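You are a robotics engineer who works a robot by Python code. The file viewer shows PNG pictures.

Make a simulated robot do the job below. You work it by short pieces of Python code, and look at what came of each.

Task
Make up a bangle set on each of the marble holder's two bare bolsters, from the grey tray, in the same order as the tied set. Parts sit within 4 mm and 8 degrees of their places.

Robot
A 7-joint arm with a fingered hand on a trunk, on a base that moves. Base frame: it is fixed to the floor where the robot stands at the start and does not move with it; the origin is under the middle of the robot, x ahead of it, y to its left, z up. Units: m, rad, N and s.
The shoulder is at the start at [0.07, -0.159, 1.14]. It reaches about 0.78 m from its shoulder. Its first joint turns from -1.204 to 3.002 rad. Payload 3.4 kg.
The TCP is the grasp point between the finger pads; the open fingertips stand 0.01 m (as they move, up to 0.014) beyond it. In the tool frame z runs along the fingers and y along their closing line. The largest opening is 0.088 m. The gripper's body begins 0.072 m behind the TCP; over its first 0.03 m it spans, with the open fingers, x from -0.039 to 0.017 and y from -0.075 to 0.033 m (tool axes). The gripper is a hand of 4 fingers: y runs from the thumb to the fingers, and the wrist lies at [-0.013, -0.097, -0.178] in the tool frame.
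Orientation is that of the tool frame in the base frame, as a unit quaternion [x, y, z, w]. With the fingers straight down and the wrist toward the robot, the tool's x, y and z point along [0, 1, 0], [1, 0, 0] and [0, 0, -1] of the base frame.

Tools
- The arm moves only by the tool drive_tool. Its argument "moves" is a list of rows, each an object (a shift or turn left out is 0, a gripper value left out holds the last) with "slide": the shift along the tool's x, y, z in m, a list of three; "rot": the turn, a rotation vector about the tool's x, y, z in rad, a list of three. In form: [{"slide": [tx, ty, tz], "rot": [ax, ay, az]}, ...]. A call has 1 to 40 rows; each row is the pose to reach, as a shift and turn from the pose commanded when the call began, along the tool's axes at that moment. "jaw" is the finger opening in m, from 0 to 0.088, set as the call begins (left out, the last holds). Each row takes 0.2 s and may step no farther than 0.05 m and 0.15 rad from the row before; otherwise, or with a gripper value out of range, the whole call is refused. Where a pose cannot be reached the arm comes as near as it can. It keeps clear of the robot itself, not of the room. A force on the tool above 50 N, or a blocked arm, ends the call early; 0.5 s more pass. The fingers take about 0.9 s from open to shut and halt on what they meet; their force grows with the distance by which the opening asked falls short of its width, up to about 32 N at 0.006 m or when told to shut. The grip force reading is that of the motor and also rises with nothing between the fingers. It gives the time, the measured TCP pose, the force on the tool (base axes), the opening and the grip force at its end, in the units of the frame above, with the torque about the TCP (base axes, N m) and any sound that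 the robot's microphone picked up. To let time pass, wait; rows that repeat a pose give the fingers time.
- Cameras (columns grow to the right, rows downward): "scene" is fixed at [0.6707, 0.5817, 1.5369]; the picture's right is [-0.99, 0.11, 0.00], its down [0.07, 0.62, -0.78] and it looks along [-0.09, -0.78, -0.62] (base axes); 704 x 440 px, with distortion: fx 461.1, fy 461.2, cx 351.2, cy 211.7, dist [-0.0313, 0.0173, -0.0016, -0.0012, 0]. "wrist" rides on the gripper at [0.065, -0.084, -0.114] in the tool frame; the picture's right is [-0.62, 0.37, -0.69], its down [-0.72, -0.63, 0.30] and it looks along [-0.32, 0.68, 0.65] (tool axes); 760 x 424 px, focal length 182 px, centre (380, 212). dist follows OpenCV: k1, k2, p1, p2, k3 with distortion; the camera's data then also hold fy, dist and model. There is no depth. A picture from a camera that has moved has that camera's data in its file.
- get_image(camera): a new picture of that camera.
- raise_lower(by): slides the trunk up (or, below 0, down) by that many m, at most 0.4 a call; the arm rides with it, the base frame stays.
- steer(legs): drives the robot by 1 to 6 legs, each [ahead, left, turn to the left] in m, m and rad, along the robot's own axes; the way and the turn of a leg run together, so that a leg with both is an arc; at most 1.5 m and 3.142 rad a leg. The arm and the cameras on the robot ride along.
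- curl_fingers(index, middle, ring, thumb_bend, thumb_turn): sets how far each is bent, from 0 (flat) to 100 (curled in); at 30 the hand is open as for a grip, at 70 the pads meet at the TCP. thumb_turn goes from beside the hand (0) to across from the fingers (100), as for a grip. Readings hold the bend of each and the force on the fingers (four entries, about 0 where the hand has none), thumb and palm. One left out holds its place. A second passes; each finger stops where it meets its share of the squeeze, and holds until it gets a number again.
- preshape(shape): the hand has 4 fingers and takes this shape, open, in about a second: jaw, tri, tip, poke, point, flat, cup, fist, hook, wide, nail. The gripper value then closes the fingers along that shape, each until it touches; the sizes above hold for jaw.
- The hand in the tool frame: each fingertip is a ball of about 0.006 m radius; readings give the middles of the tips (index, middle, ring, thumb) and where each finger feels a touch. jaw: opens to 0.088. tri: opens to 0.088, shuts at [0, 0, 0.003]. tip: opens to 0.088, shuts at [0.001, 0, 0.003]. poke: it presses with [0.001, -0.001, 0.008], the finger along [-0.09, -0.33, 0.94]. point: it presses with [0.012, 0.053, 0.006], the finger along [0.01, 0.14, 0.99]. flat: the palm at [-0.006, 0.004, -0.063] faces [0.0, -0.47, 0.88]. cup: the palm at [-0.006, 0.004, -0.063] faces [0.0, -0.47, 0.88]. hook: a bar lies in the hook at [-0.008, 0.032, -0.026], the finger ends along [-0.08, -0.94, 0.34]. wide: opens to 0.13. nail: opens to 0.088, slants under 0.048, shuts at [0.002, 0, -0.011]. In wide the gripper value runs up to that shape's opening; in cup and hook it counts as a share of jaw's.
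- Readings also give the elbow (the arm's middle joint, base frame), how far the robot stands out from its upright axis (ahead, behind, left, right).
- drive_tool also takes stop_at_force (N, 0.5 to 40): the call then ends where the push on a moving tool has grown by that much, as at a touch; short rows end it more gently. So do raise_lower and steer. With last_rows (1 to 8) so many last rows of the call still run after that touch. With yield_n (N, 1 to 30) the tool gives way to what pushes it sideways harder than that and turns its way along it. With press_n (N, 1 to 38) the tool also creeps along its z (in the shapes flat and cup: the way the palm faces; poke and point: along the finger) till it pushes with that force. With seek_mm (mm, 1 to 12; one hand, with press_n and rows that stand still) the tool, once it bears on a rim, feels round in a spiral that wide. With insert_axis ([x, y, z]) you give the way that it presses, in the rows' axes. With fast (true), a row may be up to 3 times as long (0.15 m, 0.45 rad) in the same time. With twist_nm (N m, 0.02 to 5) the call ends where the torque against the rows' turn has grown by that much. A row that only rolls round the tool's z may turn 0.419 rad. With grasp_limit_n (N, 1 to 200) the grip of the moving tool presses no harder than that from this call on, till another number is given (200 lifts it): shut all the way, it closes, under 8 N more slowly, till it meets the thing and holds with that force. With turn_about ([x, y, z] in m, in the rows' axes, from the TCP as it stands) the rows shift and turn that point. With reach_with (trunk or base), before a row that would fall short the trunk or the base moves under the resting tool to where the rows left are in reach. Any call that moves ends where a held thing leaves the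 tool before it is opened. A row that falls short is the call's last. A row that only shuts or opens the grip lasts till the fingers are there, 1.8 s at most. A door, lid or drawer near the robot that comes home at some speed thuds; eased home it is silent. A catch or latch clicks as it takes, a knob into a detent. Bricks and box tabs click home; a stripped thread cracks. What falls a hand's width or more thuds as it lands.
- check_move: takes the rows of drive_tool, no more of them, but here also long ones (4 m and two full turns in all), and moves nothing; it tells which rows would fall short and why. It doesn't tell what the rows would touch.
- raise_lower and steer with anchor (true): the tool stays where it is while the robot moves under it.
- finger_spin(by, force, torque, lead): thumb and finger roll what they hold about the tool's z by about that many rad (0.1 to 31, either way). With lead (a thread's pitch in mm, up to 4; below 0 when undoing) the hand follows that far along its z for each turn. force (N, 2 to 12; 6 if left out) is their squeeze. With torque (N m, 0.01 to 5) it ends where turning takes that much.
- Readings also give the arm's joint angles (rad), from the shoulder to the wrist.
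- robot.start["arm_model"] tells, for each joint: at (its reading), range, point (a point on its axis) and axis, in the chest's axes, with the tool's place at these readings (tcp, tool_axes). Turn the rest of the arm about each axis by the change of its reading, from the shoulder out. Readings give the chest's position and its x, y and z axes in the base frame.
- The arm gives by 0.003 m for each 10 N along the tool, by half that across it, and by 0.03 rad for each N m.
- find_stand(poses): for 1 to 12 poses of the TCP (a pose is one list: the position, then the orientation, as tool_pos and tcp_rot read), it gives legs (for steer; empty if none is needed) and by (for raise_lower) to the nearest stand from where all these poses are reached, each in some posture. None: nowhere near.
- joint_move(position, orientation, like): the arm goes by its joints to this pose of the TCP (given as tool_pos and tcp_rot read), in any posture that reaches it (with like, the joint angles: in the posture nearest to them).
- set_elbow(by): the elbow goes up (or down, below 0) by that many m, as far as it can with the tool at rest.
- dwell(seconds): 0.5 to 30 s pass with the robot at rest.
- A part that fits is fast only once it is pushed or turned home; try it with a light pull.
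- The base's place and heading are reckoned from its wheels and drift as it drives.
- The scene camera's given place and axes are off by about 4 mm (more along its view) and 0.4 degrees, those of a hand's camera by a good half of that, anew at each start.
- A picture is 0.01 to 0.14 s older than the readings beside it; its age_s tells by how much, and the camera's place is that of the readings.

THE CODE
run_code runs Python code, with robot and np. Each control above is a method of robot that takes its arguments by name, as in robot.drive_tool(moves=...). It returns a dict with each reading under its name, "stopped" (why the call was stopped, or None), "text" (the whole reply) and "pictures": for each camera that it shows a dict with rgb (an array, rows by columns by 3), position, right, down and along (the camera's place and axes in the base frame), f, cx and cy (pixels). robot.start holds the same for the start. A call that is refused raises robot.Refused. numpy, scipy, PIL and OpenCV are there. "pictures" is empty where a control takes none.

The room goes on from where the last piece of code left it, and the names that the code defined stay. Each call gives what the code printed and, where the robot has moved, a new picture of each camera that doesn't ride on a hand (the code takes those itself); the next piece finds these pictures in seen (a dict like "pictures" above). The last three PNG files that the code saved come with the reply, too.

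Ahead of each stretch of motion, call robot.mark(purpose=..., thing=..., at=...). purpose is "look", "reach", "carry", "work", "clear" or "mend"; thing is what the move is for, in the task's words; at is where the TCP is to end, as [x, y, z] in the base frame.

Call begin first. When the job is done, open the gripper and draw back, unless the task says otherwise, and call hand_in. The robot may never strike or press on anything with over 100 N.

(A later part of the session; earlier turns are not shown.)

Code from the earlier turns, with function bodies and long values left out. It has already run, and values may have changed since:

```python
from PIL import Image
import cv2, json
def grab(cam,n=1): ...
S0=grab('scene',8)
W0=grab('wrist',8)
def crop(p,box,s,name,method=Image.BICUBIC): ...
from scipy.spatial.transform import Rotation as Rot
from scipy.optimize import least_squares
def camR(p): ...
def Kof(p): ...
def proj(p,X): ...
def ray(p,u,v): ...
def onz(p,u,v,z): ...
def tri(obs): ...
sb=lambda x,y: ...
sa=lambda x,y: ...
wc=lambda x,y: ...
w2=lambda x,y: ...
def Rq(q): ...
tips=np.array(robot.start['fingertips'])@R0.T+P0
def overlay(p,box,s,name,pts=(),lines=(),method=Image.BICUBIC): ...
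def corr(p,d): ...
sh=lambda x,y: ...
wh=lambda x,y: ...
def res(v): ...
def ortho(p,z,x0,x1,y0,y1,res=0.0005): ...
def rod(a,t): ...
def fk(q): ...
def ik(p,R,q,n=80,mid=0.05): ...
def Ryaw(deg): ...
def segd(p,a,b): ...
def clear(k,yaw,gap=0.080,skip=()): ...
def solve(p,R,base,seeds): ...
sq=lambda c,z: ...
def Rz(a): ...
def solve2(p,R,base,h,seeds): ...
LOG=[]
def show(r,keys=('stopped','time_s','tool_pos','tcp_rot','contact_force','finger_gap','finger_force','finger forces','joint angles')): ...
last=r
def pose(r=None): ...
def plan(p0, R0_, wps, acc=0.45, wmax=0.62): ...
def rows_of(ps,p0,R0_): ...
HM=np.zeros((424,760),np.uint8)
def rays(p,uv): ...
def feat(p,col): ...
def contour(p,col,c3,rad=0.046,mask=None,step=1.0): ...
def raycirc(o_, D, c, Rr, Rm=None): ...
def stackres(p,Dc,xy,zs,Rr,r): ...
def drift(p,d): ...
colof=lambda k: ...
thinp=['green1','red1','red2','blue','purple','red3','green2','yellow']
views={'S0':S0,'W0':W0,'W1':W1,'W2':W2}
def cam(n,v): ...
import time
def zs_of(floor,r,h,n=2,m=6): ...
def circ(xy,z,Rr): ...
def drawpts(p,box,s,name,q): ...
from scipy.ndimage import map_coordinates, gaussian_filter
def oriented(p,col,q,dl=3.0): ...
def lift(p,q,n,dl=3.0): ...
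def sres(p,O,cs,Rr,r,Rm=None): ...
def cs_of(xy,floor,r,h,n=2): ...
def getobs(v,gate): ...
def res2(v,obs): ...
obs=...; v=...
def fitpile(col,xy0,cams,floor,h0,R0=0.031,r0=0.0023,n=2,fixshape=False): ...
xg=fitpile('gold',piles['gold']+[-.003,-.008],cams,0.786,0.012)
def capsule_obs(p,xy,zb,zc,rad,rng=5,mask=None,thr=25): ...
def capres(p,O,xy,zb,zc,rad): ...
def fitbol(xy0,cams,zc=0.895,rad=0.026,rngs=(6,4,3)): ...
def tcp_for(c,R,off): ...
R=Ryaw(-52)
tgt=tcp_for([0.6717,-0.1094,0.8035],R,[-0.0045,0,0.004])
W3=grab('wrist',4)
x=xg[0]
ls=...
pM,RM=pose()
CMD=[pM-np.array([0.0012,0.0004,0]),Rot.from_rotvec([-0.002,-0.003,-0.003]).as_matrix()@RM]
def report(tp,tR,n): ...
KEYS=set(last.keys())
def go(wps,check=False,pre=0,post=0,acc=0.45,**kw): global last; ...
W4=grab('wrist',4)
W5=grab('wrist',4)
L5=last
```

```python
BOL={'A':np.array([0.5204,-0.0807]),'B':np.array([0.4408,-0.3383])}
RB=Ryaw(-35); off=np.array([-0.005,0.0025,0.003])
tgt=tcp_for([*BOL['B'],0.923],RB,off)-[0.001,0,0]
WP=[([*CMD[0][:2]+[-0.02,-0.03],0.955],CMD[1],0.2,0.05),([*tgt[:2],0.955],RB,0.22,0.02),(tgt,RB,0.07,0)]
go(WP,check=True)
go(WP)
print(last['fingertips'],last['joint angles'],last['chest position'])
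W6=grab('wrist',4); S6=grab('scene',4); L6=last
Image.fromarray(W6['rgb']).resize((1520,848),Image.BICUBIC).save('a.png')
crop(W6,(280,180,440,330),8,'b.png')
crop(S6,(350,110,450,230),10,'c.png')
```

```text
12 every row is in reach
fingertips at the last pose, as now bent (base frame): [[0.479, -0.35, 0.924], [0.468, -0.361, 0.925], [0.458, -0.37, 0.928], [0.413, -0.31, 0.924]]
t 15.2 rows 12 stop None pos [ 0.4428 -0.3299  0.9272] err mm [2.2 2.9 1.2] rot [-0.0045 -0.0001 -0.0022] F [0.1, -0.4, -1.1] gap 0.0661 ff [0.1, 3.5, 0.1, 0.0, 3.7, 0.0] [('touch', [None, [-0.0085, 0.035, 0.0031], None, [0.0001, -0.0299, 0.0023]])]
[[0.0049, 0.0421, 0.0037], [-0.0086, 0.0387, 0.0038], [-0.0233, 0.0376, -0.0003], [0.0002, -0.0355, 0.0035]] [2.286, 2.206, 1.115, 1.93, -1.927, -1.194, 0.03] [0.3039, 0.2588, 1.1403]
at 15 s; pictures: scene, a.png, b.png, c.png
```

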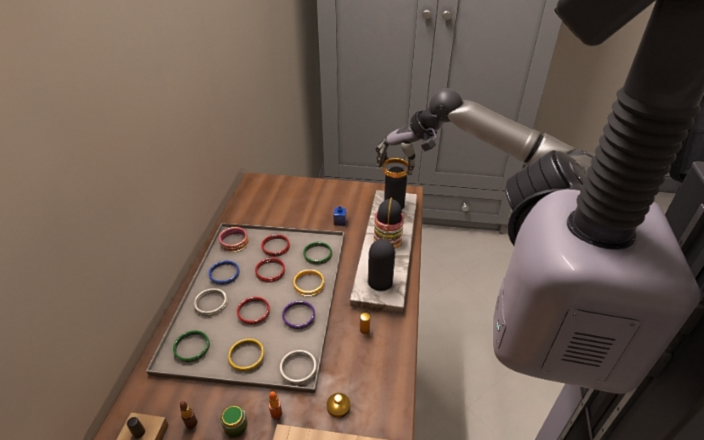

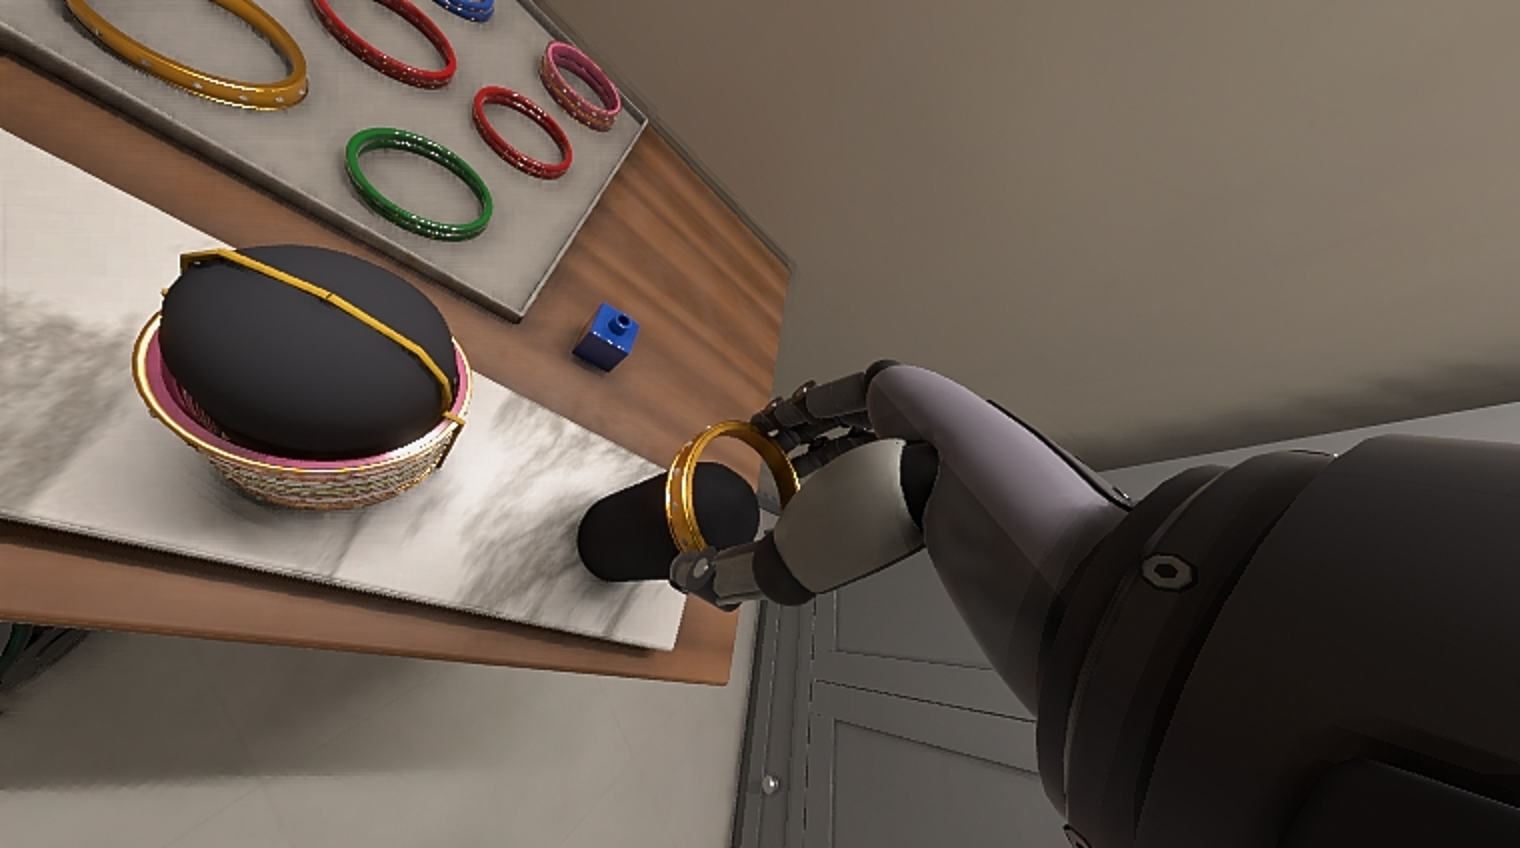

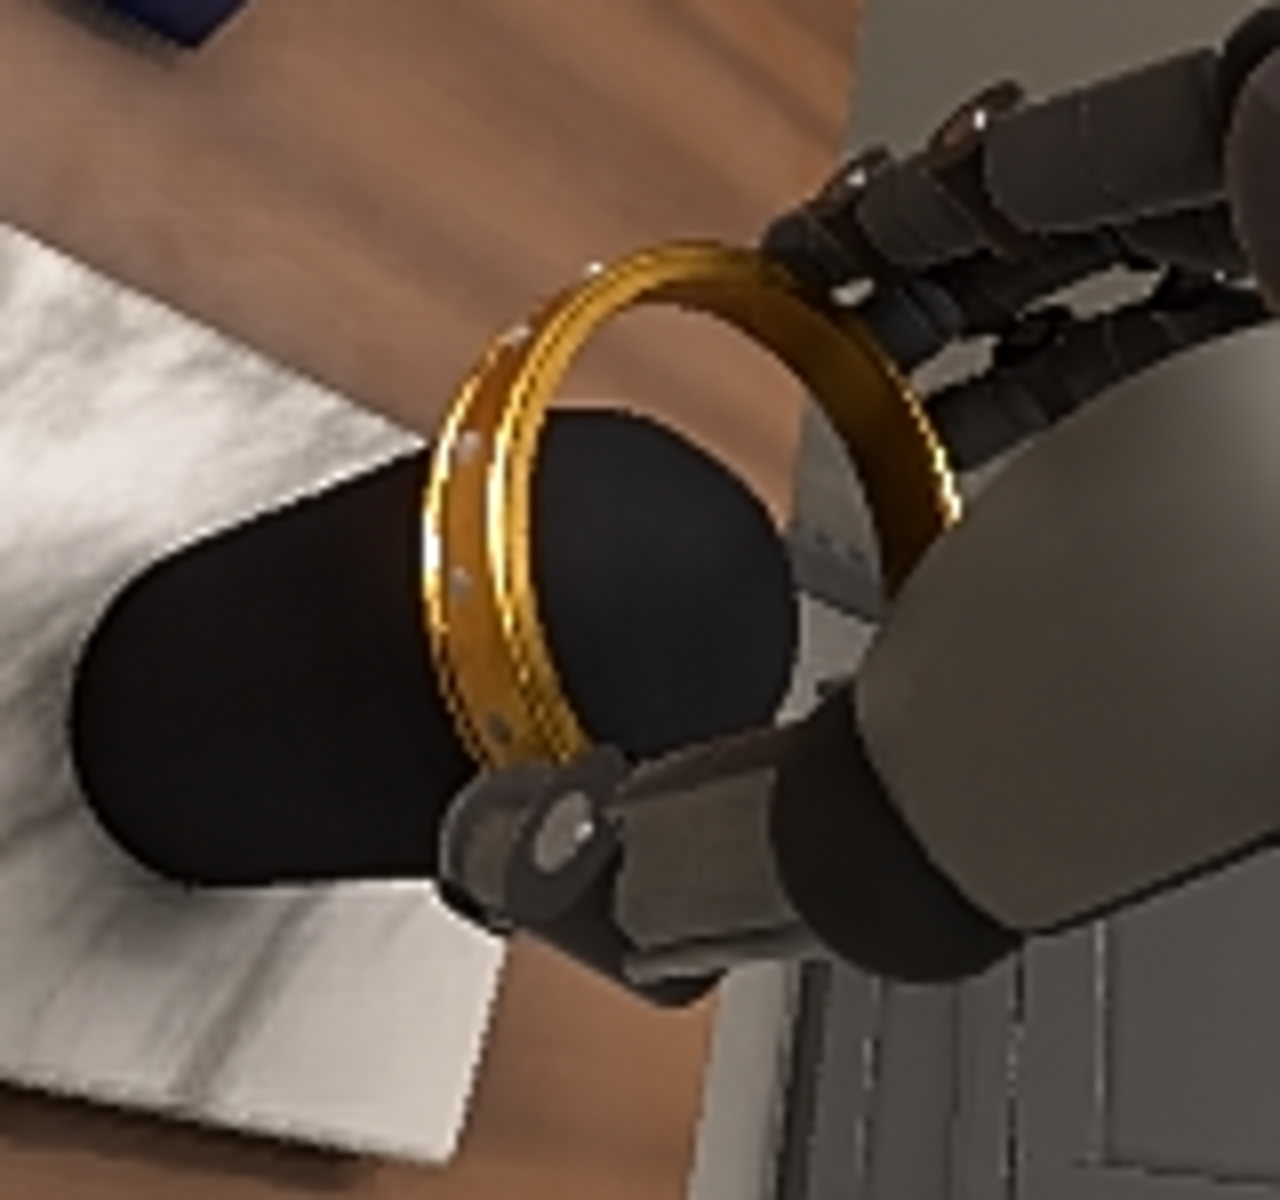

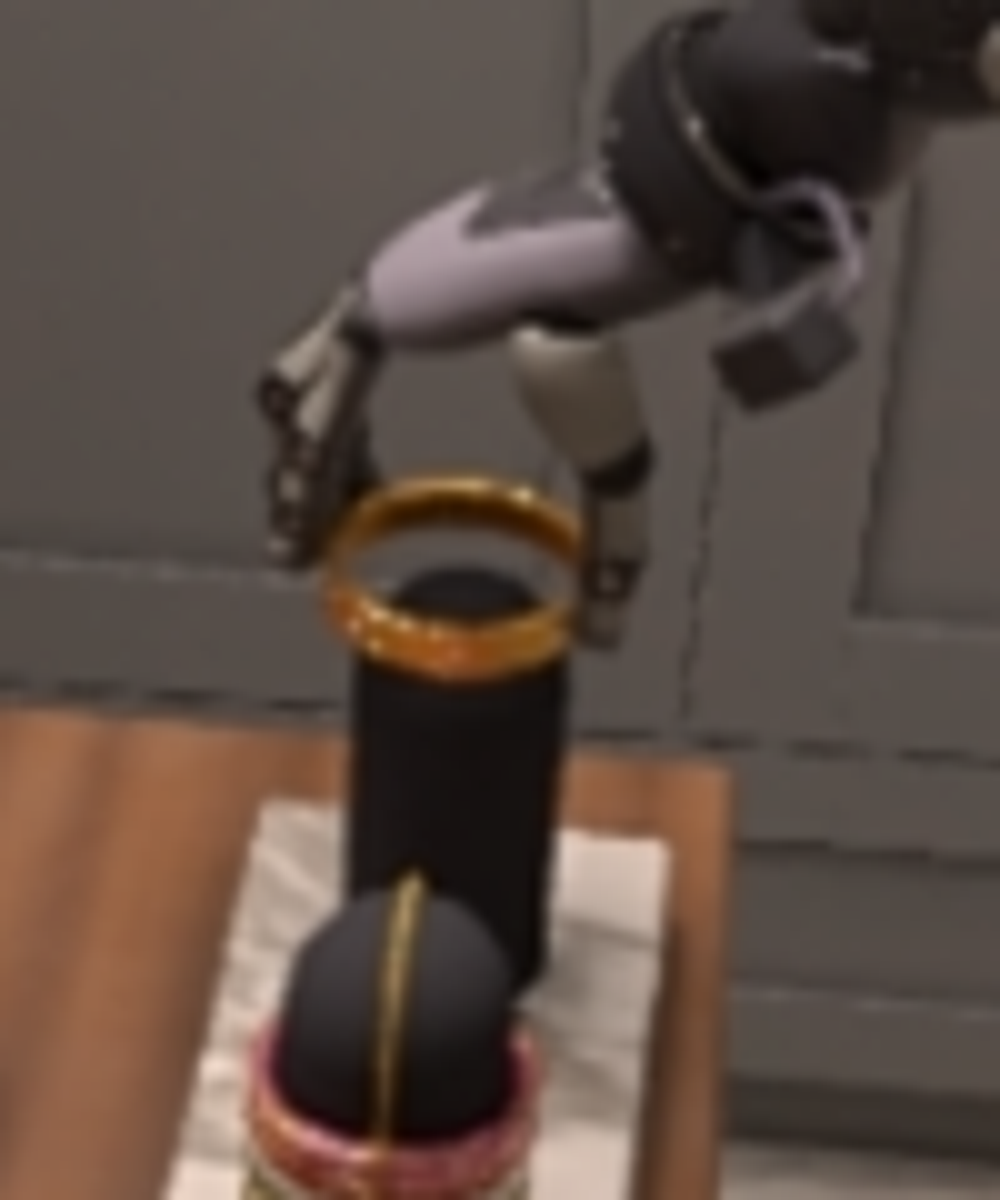

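```python
views.update(W3=W3,W6=W6)
NP=len(v)
u=np.r_[v, BOL['A'],0.4803,-0.2103,BOL['B'],0.892,0.0265, np.zeros(16)]   # + bolsters, dome z, radius, top-ring offsets
def cs2(u,i):
    xy=u[21+2*i:23+2*i]; d=u[NP+8+2*i:NP+10+2*i]
    return [[*(xy-d/2),u[15]+u[17]],[*(xy+d/2),u[15]+2*u[18]-u[17]]]
RINGMASK=np.zeros((424,760),np.uint8); cv2.fillPoly(RINGMASK,[np.array([[329,230],[350,205],[380,200],[405,240],[395,262],[382,268],[381,245],[370,228],[350,228],[351,270],[331,280]])],1)
def getobs3(u,gate,rng):
    obs=[];ob2=[]
    for n in views:
        p=cam(n,u); m=None if n[0]=='S' else (HM|RINGMASK if n in HELD else HM)
        for i,k in enumerate(thinp):
            q=contour(p,colof(k),[*u[21+2*i:23+2*i],0.788],mask=m,step=1.5)
            if len(q)<10: continue
            O=oriented(p,colof(k),q,2.0); e=sres(p,O,cs2(u,i),u[16],u[17]); ok=np.abs(e)<gate
            if ok.sum()>10: obs.append((n,i,O[ok][::max(1,ok.sum()//70)]))
        for j in (0,2):
            O,_=capsule_obs(p,u[NP+2*j:NP+2*j+2],0.808,u[NP+6],u[NP+7],rng,m)
            if len(O)>5: ob2.append((n,j,O))
    return obs,ob2
HELD={'W6'}
def res3(u,obs,ob2,split=False):
    C={n:cam(n,u) for n in views}; r=[]
    for n,i,O in obs: r.append((sres(C[n],O,cs2(u,i),u[16],u[17])-u[19+(n[0]=='W')])/0.8)
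    for n,j,O in ob2: r.append(capres(C[n],O,u[NP+2*j:NP+2*j+2],0.8,u[NP+6],u[NP+7])/0.6)
    if split: return r
    s=corr(S0,u[:6]); w=corr(W0,u[6:12])
    r+=[(proj(s,tips[0])[0]-sh(222,662))/.8,(proj(s,tips[3])[0]-sh(776,622))/.8,(proj(w,tips[1])[0]-wh(578,324))/.6,(proj(w,tips[2])[0]-wh(651,382))/.6,(proj(w,tips[0])[0]-wh(520,253))/.6]
    r+=[u[:3]/[.004,.004,.006],u[3:6]/.007,u[6:9]/.0023,u[9:12]/.004,u[19:21]/.5,u[NP+8:]/.001,(u[NP+2:NP+4]-[0.4803,-0.2103])/.001]
    return np.concatenate(r)
def refit(its=((2.5,5),(1.5,3))):
    global u,obs,ob2,o3
    for gate,rng in its:
        obs,ob2=getobs3(u,gate,rng); xs=np.full(len(u),.001); xs[19:21]=.3
        o3=least_squares(res3,u,args=(obs,ob2),loss='soft_l1',x_scale=xs,max_nfev=8); u=o3.x
    print(o3.cost,len(o3.fun)); print('S',u[:6],'W',u[6:12],'drift',u[12:15],'floor,R,r,h',u[15:19],'bias',u[19:21]); print('bol',u[NP:NP+8])
    for i,k in enumerate(thinp): print(k,u[21+2*i:23+2*i],u[NP+8+2*i:NP+10+2*i])
    rr=res3(u,obs,ob2,True); ns=[x[0] for x in obs+ob2]
    print({n:round(float(np.concatenate([a for a,m in zip(rr,ns) if m==n]).std()*.8),2) for n in views})
t0=time.time(); refit(); print(time.time()-t0)
```

```text
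532.9720845225049 4012
S [ 0.0003 -0.0007 -0.0177 -0.0044  0.0085  0.0047] W [-0.0016 -0.0067 -0.0057 -0.0029  0.0054  0.0079] drift [-0.0011 -0.0058 -0.0115] floor,R,r,h [0.7923 0.0311 0.0024 0.0063] bias [-0.5336 -0.348 ]
bol [ 0.5251 -0.0714  0.4803 -0.2103  0.4407 -0.3279  0.8984  0.0268]
green1 [ 0.6505 -0.1926] [0.0003 0.    ]
red1 [ 0.7475 -0.2319] [ 0.0008 -0.0002]
red2 [ 0.7601 -0.152 ] [-0.0004 -0.0007]
blue [ 0.8631 -0.1583] [0.0004 0.0014]
purple [ 0.7027 -0.0179] [0.0001 0.0016]
red3 [ 0.7943 -0.0406] [-0.0002  0.0013]
green2 [0.9104 0.0314] [-0.0005  0.0012]
yellow [0.805 0.065] [-0.0014  0.0004]
{'S0': 0.4, 'W0': 0.4, 'W1': 0.37, 'W2': 0.5, 'W3': 0.59, 'W6': 0.42}
14.200420618057251
at 15 s; pictures: none, as the robot has not moved
```

```python
PV=['W1','W2','W3','W6']; NU=len(u)
cam0=cam
def wcorr(p,d):
    q=dict(p); R=Rot.from_rotvec(d[3:6]).as_matrix(); q['position']=p['position']+d[:3]
    for k in('right','down','along'): q[k]=R@p[k]
    return q
def cam(n,u):
    p=cam0(n,u)
    if n in PV and len(u)>NU: i=NU+6*PV.index(n); p=wcorr(p,u[i:i+6])
    return p
def cs2(u,i):
    xy=u[21+2*i:23+2*i]; d=u[NP+8+2*i:NP+10+2*i]
    return [[*(xy-d/2),u[15]+u[17]],[*(xy+d/2),u[15]+2*u[18]-u[17]]]
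def res3(u,obs,ob2,split=False):
    C={n:cam(n,u) for n in views}; r=[]
    for n,i,O in obs: r.append((sres(C[n],O,cs2(u,i),u[16],u[17])-u[19+(n[0]=='W')])/1.2)
    for n,j,O in ob2: r.append(capres(C[n],O,u[NP+2*j:NP+2*j+2],0.8,u[NP+6],u[NP+7])/0.8)
    if split: return r
    s=corr(S0,u[:6]); w=corr(W0,u[6:12])
    pr=[(proj(s,tips[0])[0]-sh(222,662))/.8,(proj(s,tips[3])[0]-sh(776,622))/.8,(proj(w,tips[1])[0]-wh(578,324))/.6,(proj(w,tips[2])[0]-wh(651,382))/.6,(proj(w,tips[0])[0]-wh(520,253))/.6]
    pr+=[u[:3]/[.004,.004,.006],u[3:6]/.007,u[6:9]/.002,u[9:12]/.0035,u[19:21]/.5,u[NP+8:NU]/.001,(u[NP+2:NP+4]-[0.4803,-0.2103])/.001,(u[NU:].reshape(-1,6)/[.001,.001,.001,.002,.002,.002]).ravel()]
    r=np.concatenate(r); r=np.sign(r)*np.sqrt(2*(np.sqrt(1+(r*2)**2)-1))/2
    return np.r_[r,np.concatenate(pr)]
def refit(its=((2.5,5),(1.5,3))):
    global u,obs,ob2,o3
    for gate,rng in its:
        obs,ob2=getobs3(u,gate,rng); xs=np.full(len(u),.001); xs[19:21]=.3
        o3=least_squares(res3,u,args=(obs,ob2),x_scale=xs,max_nfev=8); u=o3.x
    print(o3.cost,len(o3.fun)); print('S',u[:6],'W',u[6:12],'drift',u[12:15],'floor,R,r,h',u[15:19],'bias',u[19:21]); print('bol',u[NP:NP+8])
    for i,k in enumerate(thinp): print(k,u[21+2*i:23+2*i],u[NP+8+2*i:NP+10+2*i])
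    print(u[NU:].reshape(-1,6))
    rr=res3(u,obs,ob2,True); ns=[x[0] for x in obs+ob2]
    print({n:round(float(np.concatenate([a for a,m in zip(rr,ns) if m==n]).std()*1.2),2) for n in views})
u=np.r_[u,np.zeros(24)]; refit(((1.5,3),(1.5,3)))
```

```text
161.60595892148174 4014
S [ 0.0042 -0.0002  0.0007 -0.0041  0.0042  0.0006] W [0.0004 0.0005 0.0036 0.0005 0.004  0.0016] drift [-0.005  -0.0052 -0.01  ] floor,R,r,h [0.7861 0.0309 0.0022 0.0061] bias [-0.4418 -0.2282]
bol [ 0.5203 -0.0802  0.4803 -0.2103  0.4383 -0.3367  0.8918  0.0267]
green1 [ 0.646  -0.2003] [0.0004 0.0001]
red1 [ 0.7426 -0.2388] [ 0.0008 -0.0001]
red2 [ 0.7545 -0.1589] [-0.0003 -0.0008]
blue [ 0.8564 -0.1644] [0.0005 0.0012]
purple [ 0.6963 -0.026 ] [0.0001 0.001 ]
red3 [ 0.7875 -0.0481] [-0.0001  0.001 ]
green2 [0.9015 0.0238] [-0.0001  0.0013]
yellow [0.797  0.0565] [-0.001   0.0005]
[[-0.0005  0.0004 -0.0001  0.0018  0.003   0.0001]
 [-0.0002 -0.001  -0.0013 -0.0002 -0.0004 -0.0004]
 [-0.0001  0.0003  0.     -0.0004 -0.0004  0.0007]
 [ 0.0008  0.0003 -0.0001 -0.      0.0003  0.0001]]
{'S0': 0.41, 'W0': 0.39, 'W1': 0.35, 'W2': 0.35, 'W3': 0.37, 'W6': 0.36}
at 15 s; pictures: none, as the robot has not moved
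```

```python
dW=u[6:12].copy(); RR,rr_,hh,FLOOR=0.0309,0.0022,0.0062,0.786; BR,ZC=0.0267,0.8918
THUMB=np.zeros((424,760),np.uint8); cv2.fillPoly(THUMB,[np.array([[330,300],[334,274],[355,270],[374,264],[384,250],[398,238],[420,222],[470,180],[560,215],[760,205],[760,424],[520,424],[505,350],[465,280],[420,305],[375,318],[335,310]])],1)
def tiltM(a,b): return Rot.from_rotvec([a,b,0]).as_matrix()
def fitheld(p,col,c0,h,mask=THUMB,gates=(3,2,1.2),sig=(0.003,0.003,0.003,0.15,0.15),bias=-0.2,extra=None):
    x=np.r_[c0,0,0]; x0=x.copy()
    def rs(x,O):
        M=tiltM(*x[3:]); return sres(p,O,[x[:3]+M[:,2]*s*(h/2-rr_) for s in(1,-1)],RR,rr_,M)-bias
    q=contour(p,col,c0,mask=mask,step=.75); O=oriented(p,col,q,2.0)
    for g in gates:
        ok=np.abs(rs(x,O))<g
        def f(x):
            r=rs(x,O[ok])/.5; r=np.sign(r)*np.sqrt(2*(np.sqrt(1+r*r)-1)); return np.r_[r*.6,(x-x0)/sig]
        x=least_squares(f,x,x_scale=[.001,.001,.001,.02,.02]).x
    return x,ok.sum(),len(O),rs(x,O[ok]).std()
def ring_lines(x,h):
    M=tiltM(*x[3:5]); th=np.linspace(0,2*np.pi,100); c=np.c_[np.cos(th),np.sin(th),0*th]
    return [x[:3]+(c*RR+[0,0,h/2])@M.T, x[:3]+(c*(RR+rr_))@M.T]
def fitbol1(p,xy0,mask,zb=0.808,rngs=(5,3)):
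    x=np.r_[xy0,ZC]
    for rng in rngs:
        O,Q=capsule_obs(p,x[:2],zb,x[2],BR,rng,mask)
        def f(x):
            r=capres(p,O,x[:2],0.8,x[2],BR)/.4; return np.r_[np.sign(r)*np.sqrt(np.log1p(r*r))*.7,(x[2]-ZC)/.001,(x[:2]-xy0)/.004]
        x=least_squares(f,x,x_scale=.001).x
    return x,len(O),Q
p=corr(W6,dW); P,Rm=pose(L6)
xh=fitheld(p,'gold',P+Rm@off,0.0115); print(xh,'in tool',Rm.T@(xh[0][:3]-P))
xb=fitbol1(p,u[NP+4:NP+6],HM|RINGMASK); print(xb[:2])
overlay(p,(280,180,440,330),8,'a.png',lines=ring_lines(xh[0],0.0115)+[circ(xb[0][:2],0.804,BR),circ(xb[0][:2],xb[0][2],BR)])
drawpts(p,(280,180,440,330),8,'b.png',np.vstack([xb[2],contour(p,'gold',P+Rm@off,mask=THUMB)]))
p5=corr(W5,dW); P5,R5=pose(L5); x5=fitheld(p5,'gold',P5+R5@off,0.0115); print(x5,R5.T@(x5[0][:3]-P5))
```

```text
(array([ 0.4377, -0.3301,  0.93  ,  0.0611,  0.0047]), np.int64(209), 447, np.float64(0.4950567532853235)) in tool [-0.0031 -0.004  -0.0028]
(array([ 0.4375, -0.3369,  0.892 ]), 51)
(array([ 0.6718, -0.106 ,  0.8685,  0.0232, -0.0003]), np.int64(219), 651, np.float64(0.5459601762306387)) [-0.0038 -0.0027 -0.0017]
at 15 s; pictures: a.png, b.png
```

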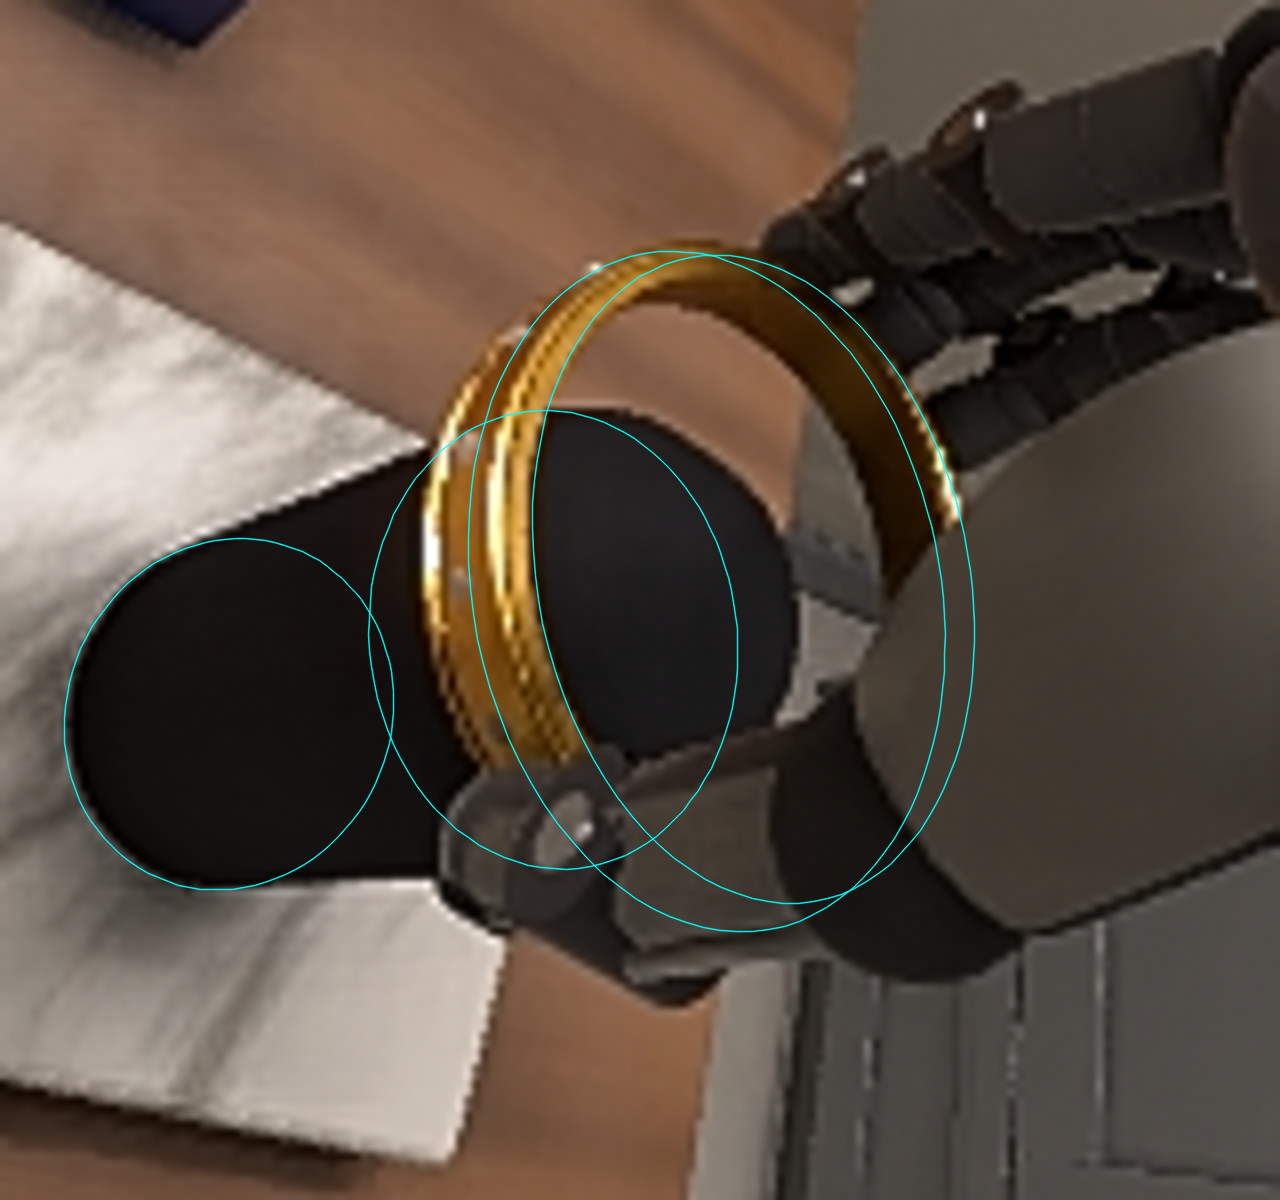

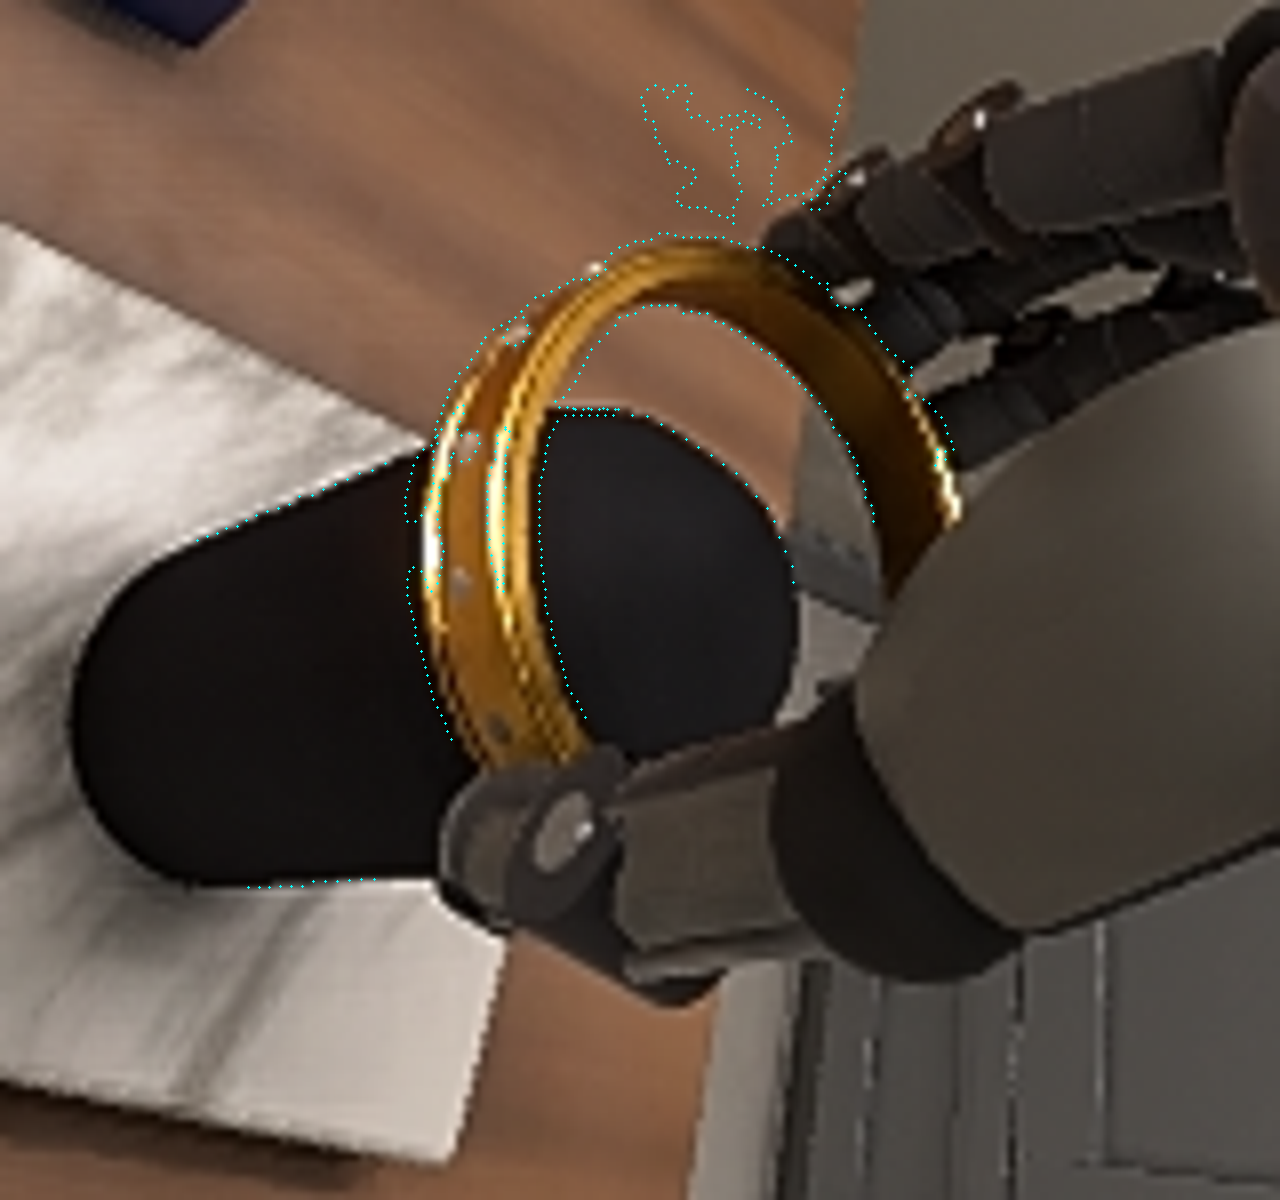

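```python
def ring_sil(p,c,M,h,Rr,r,n=160):
    # silhouette points (pixels), outward normals, and which side (0 outer, 1 inner)
    th=np.linspace(0,2*np.pi,n,endpoint=False); e=np.c_[np.cos(th),np.sin(th),0*th]@M.T; tg=np.c_[-np.sin(th),np.cos(th),0*th]@M.T
    cs=[c+M[:,2]*s*max(h/2-r,1e-5) for s in(1,-1)]; Q=[];N=[];Z=[]
    allc=[c+M[:,2]*s*max(h/2-r,1e-5) for s in np.linspace(-1,1,6)]
    for ci,cc in enumerate(cs):
        C=cc+e*Rr; d=C-p['position']; nn=np.cross(d,tg); nn/=np.linalg.norm(nn,axis=1)[:,None]
        for sg in(1,-1):
            X=C+sg*nn*r; ok=(X-p['position'])@p['along']>0.02
            if not ok.any(): continue
            D=X-p['position']; D/=np.linalg.norm(D,axis=1)[:,None]
            ok&=np.min([raycirc(p['position'],D,k,Rr,M)[0] for k in allc],0)>r-0.00008
            if not ok.any(): continue
            X=X[ok]; q=proj(p,X); t=proj(p,X+tg[ok]*.0005)-q; m=np.c_[-t[:,1],t[:,0]]; m/=np.linalg.norm(m,axis=1)[:,None]
            m*=np.sign(((proj(p,X+sg*nn[ok]*.001)-q)*m).sum(1))[:,None]; Q.append(q);N.append(m);Z.append(np.full(len(q),ci))
    if not Q: return np.zeros((0,2)),np.zeros((0,2)),np.zeros(0)
    return np.vstack(Q),np.vstack(N),np.concatenate(Z)
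def edges(p,q,n,rng,mask=None,thr=10):
    if '_Y' not in p:
        a=p['rgb'].astype(np.float32); Y=a@np.float32([.299,.587,.114]); p['_Y']=[Y,(a[...,0]-Y)*.6,(a[...,2]-Y)*.45]
    H,W=p['rgb'].shape[:2]; ok=(q[:,0]>rng+1)&(q[:,0]<W-rng-2)&(q[:,1]>rng+1)&(q[:,1]<H-rng-2); q,n=q[ok],n[ok]
    if mask is not None: ok=mask[q[:,1].round().astype(int),q[:,0].round().astype(int)]==0; q,n=q[ok],n[ok]
    if len(q)==0: return q,n
    ss=np.arange(-rng-.5,rng+.51,.25); t=np.c_[-n[:,1],n[:,0]]; G=0
    for ch in p['_Y']:
        pr=np.mean([map_coordinates(ch,((q+t*k)[:,None]+ss[None,:,None]*n[:,None])[...,::-1].transpose(2,0,1),order=1) for k in(-1,0,1)],0); G=G+(pr[:,4:]-pr[:,:-4])**2
    G=np.sqrt(G); s=ss[2:-2]; Q=[];N=[]
    for g,a,b in zip(G,q,n):
        pk=[i for i in range(1,len(g)-1) if g[i]>=g[i-1] and g[i]>g[i+1] and g[i]>max(thr,.5*g.max())]
        if not pk: continue
        i=max(pk,key=lambda i:g[i]*np.exp(-(s[i]/rng)**2)*(1+.25*s[i]/rng)); j=slice(max(0,i-2),i+3); w=np.maximum(g[j]-.6*g[i],0)
        Q.append(a+b*(s[j]*w).sum()/w.sum()); N.append(b)
    return np.array(Q).reshape(-1,2),np.array(N).reshape(-1,2)
def fitring(p,x0,h,mask,rngs=(3,2,1.5),sig=(.004,.004,.004,.15,.15),Rr=None,r=None,x=None):
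    Rr=Rr or RR; r=r or rr_; x0=np.array(x0,float); x=x0.copy() if x is None else np.array(x,float)
    def rs(x,O):
        M=tiltM(*x[3:]); return sres(p,O,[x[:3]+M[:,2]*s*max(h/2-r,1e-5) for s in(1,-1)],Rr,r,M)
    for rng in rngs:
        q,n,_=ring_sil(p,x[:3],tiltM(*x[3:]),h,Rr,r); Q,N=edges(p,q,n,rng,mask); O=lift(p,Q,N,2.0)
        def f(x):
            e=rs(x,O)/.4; return np.r_[np.sign(e)*np.sqrt(np.log1p(e*e))*.8,(x-x0)/sig]
        x=least_squares(f,x,x_scale=[.001,.001,.001,.02,.02]).x
    e=rs(x,O); return x,Q,float(np.median(np.abs(e))),float(np.mean(np.abs(e)<.6))
for nm,Wx,Lx in [('W5',W5,L5),('W6',W6,L6)]:
    p=corr(Wx,dW); P,Rm=pose(Lx)
    for Rr,r in [(0.0309,0.0022),(0.0312,0.0025)]:
        x,Q,med,fr=fitring(p,np.r_[P+Rm@[-0.006,0.001,0.003],0,0],0.0115,THUMB,Rr=Rr,r=r); print(nm,Rr,x,len(Q),med,fr,'tool',Rm.T@(x[:3]-P))
tp=np.array(L6['fingertips'])@Rm.T+P
overlay(p,(320,190,420,310),11,'a.png',lines=ring_lines(x,0.0115),pts=[tp,np.array([t for t in L6['touch'] if t])@Rm.T+P])
drawpts(p,(320,190,420,310),11,'b.png',Q)
```

```text
W5 0.0309 [ 0.6715 -0.1053  0.8694  0.0253  0.0153] 159 0.13734919729123685 0.9182389937106918 tool [-0.0037 -0.0035 -0.0025]
W5 0.0312 [ 0.6718 -0.1076  0.8666  0.0149  0.0092] 159 0.14748121469472109 0.9182389937106918 tool [-0.0048 -0.0015  0.0002]
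W6 0.0309 [ 0.4406 -0.3352  0.9226  0.0008 -0.0096] 172 0.19173973840691694 0.7441860465116279 tool [-0.0055  0.0012  0.0046]
W6 0.0312 [ 0.4383 -0.3309  0.9281  0.027   0.0169] 164 0.1536229590857443 0.8719512195121951 tool [-0.0035 -0.0031 -0.0009]
at 15 s; pictures: a.png, b.png
```

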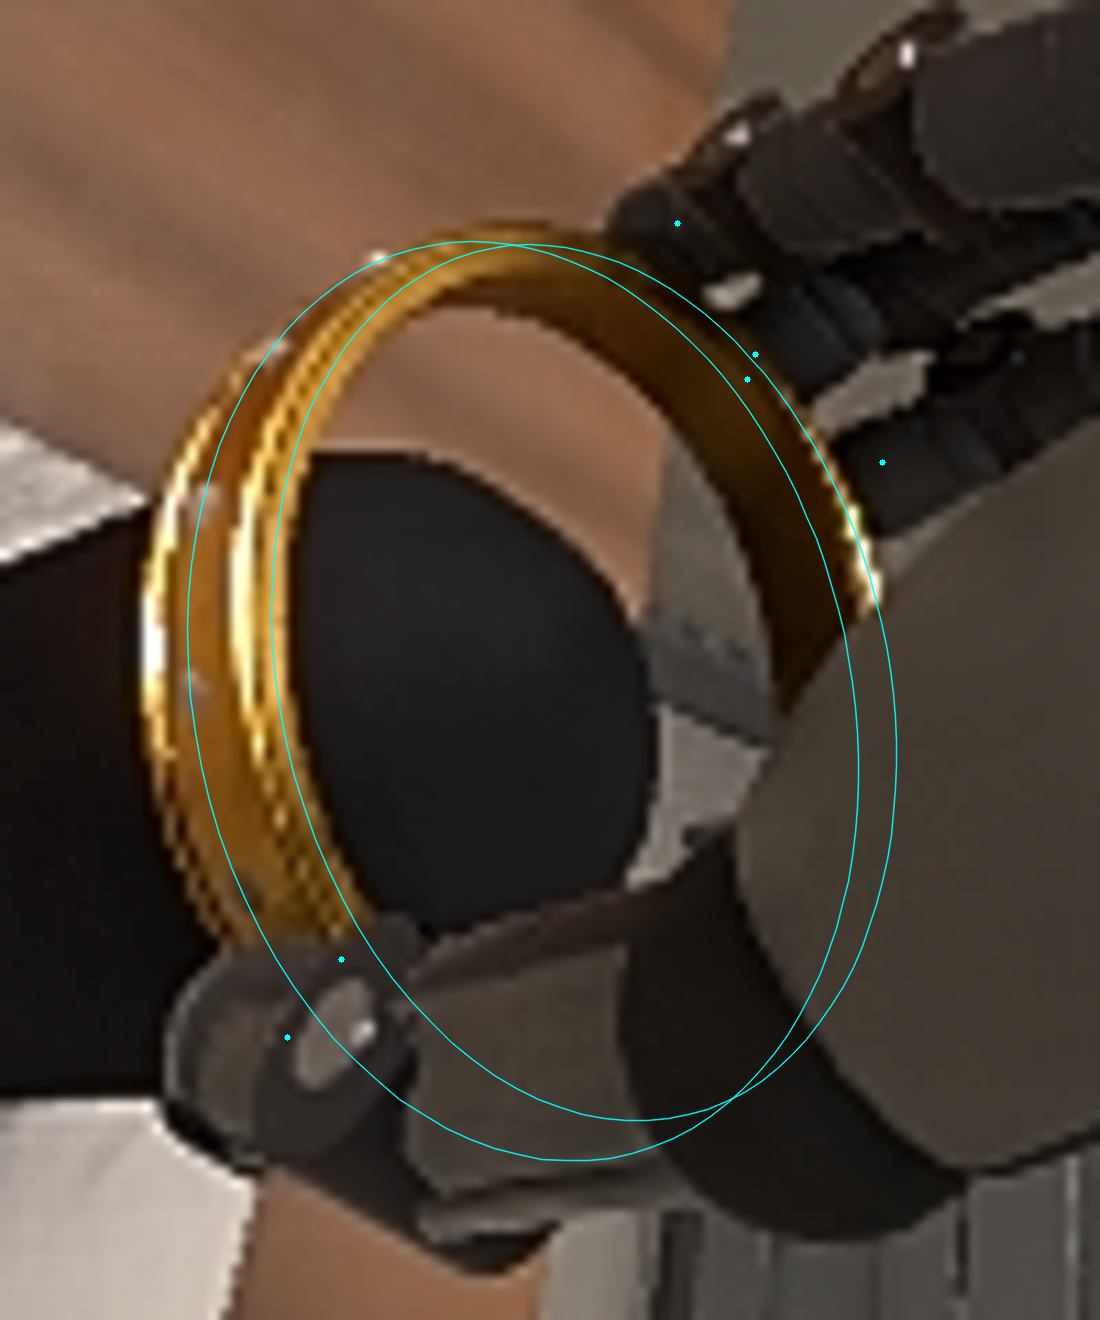

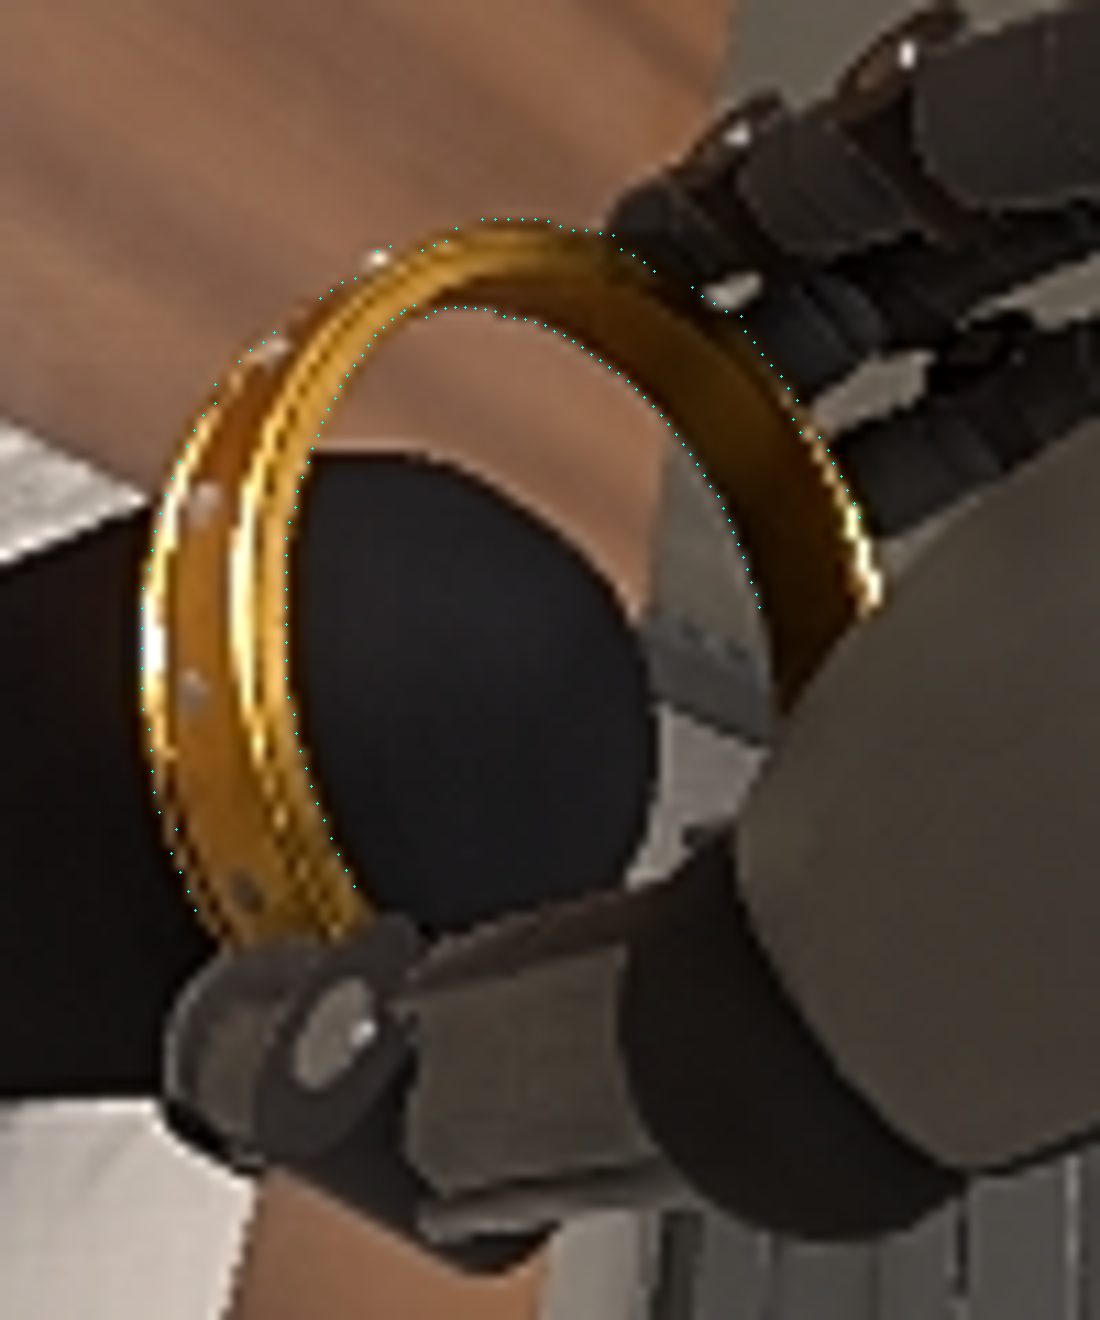

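```python
robot.mark(purpose='carry',thing='gold bangle onto the right bare bolster',at=[0.4413,-0.3303,0.868])
c=CMD[0]+[-0.0015,-0.0004,0]
go([([*c[:2],0.905],CMD[1],0.025,0.004),([*c[:2],0.868],CMD[1],0.025,0)],stop_at_force=2.5)
print(last['fingertips'],last['torque'])
W7=grab('wrist',4); S7=grab('scene',4); L7=last
crop(W7,(280,180,440,330),8,'b.png')
crop(S7,(350,120,450,240),10,'c.png')
```

```text
t 18.1 rows 12 stop None pos [ 0.4404 -0.3303  0.8706] err mm [1.3 2.9 2.6] rot [-0.0045 -0.0001 -0.0022] F [0.8, -0.3, -1.3] gap 0.0657 ff [0.1, 3.6, 0.2, 0.0, 3.7, 0.0] [('touch', [None, [-0.0088, 0.0348, 0.0035], None, [0.0, -0.031, 0.0032]])]
[[0.0049, 0.0421, 0.0037], [-0.0086, 0.0387, 0.0038], [-0.0233, 0.0376, -0.0003], [0.0001, -0.0345, 0.0032]] [0.03, 0.01, -0.01]
at 18 s; pictures: scene, b.png, c.png
```

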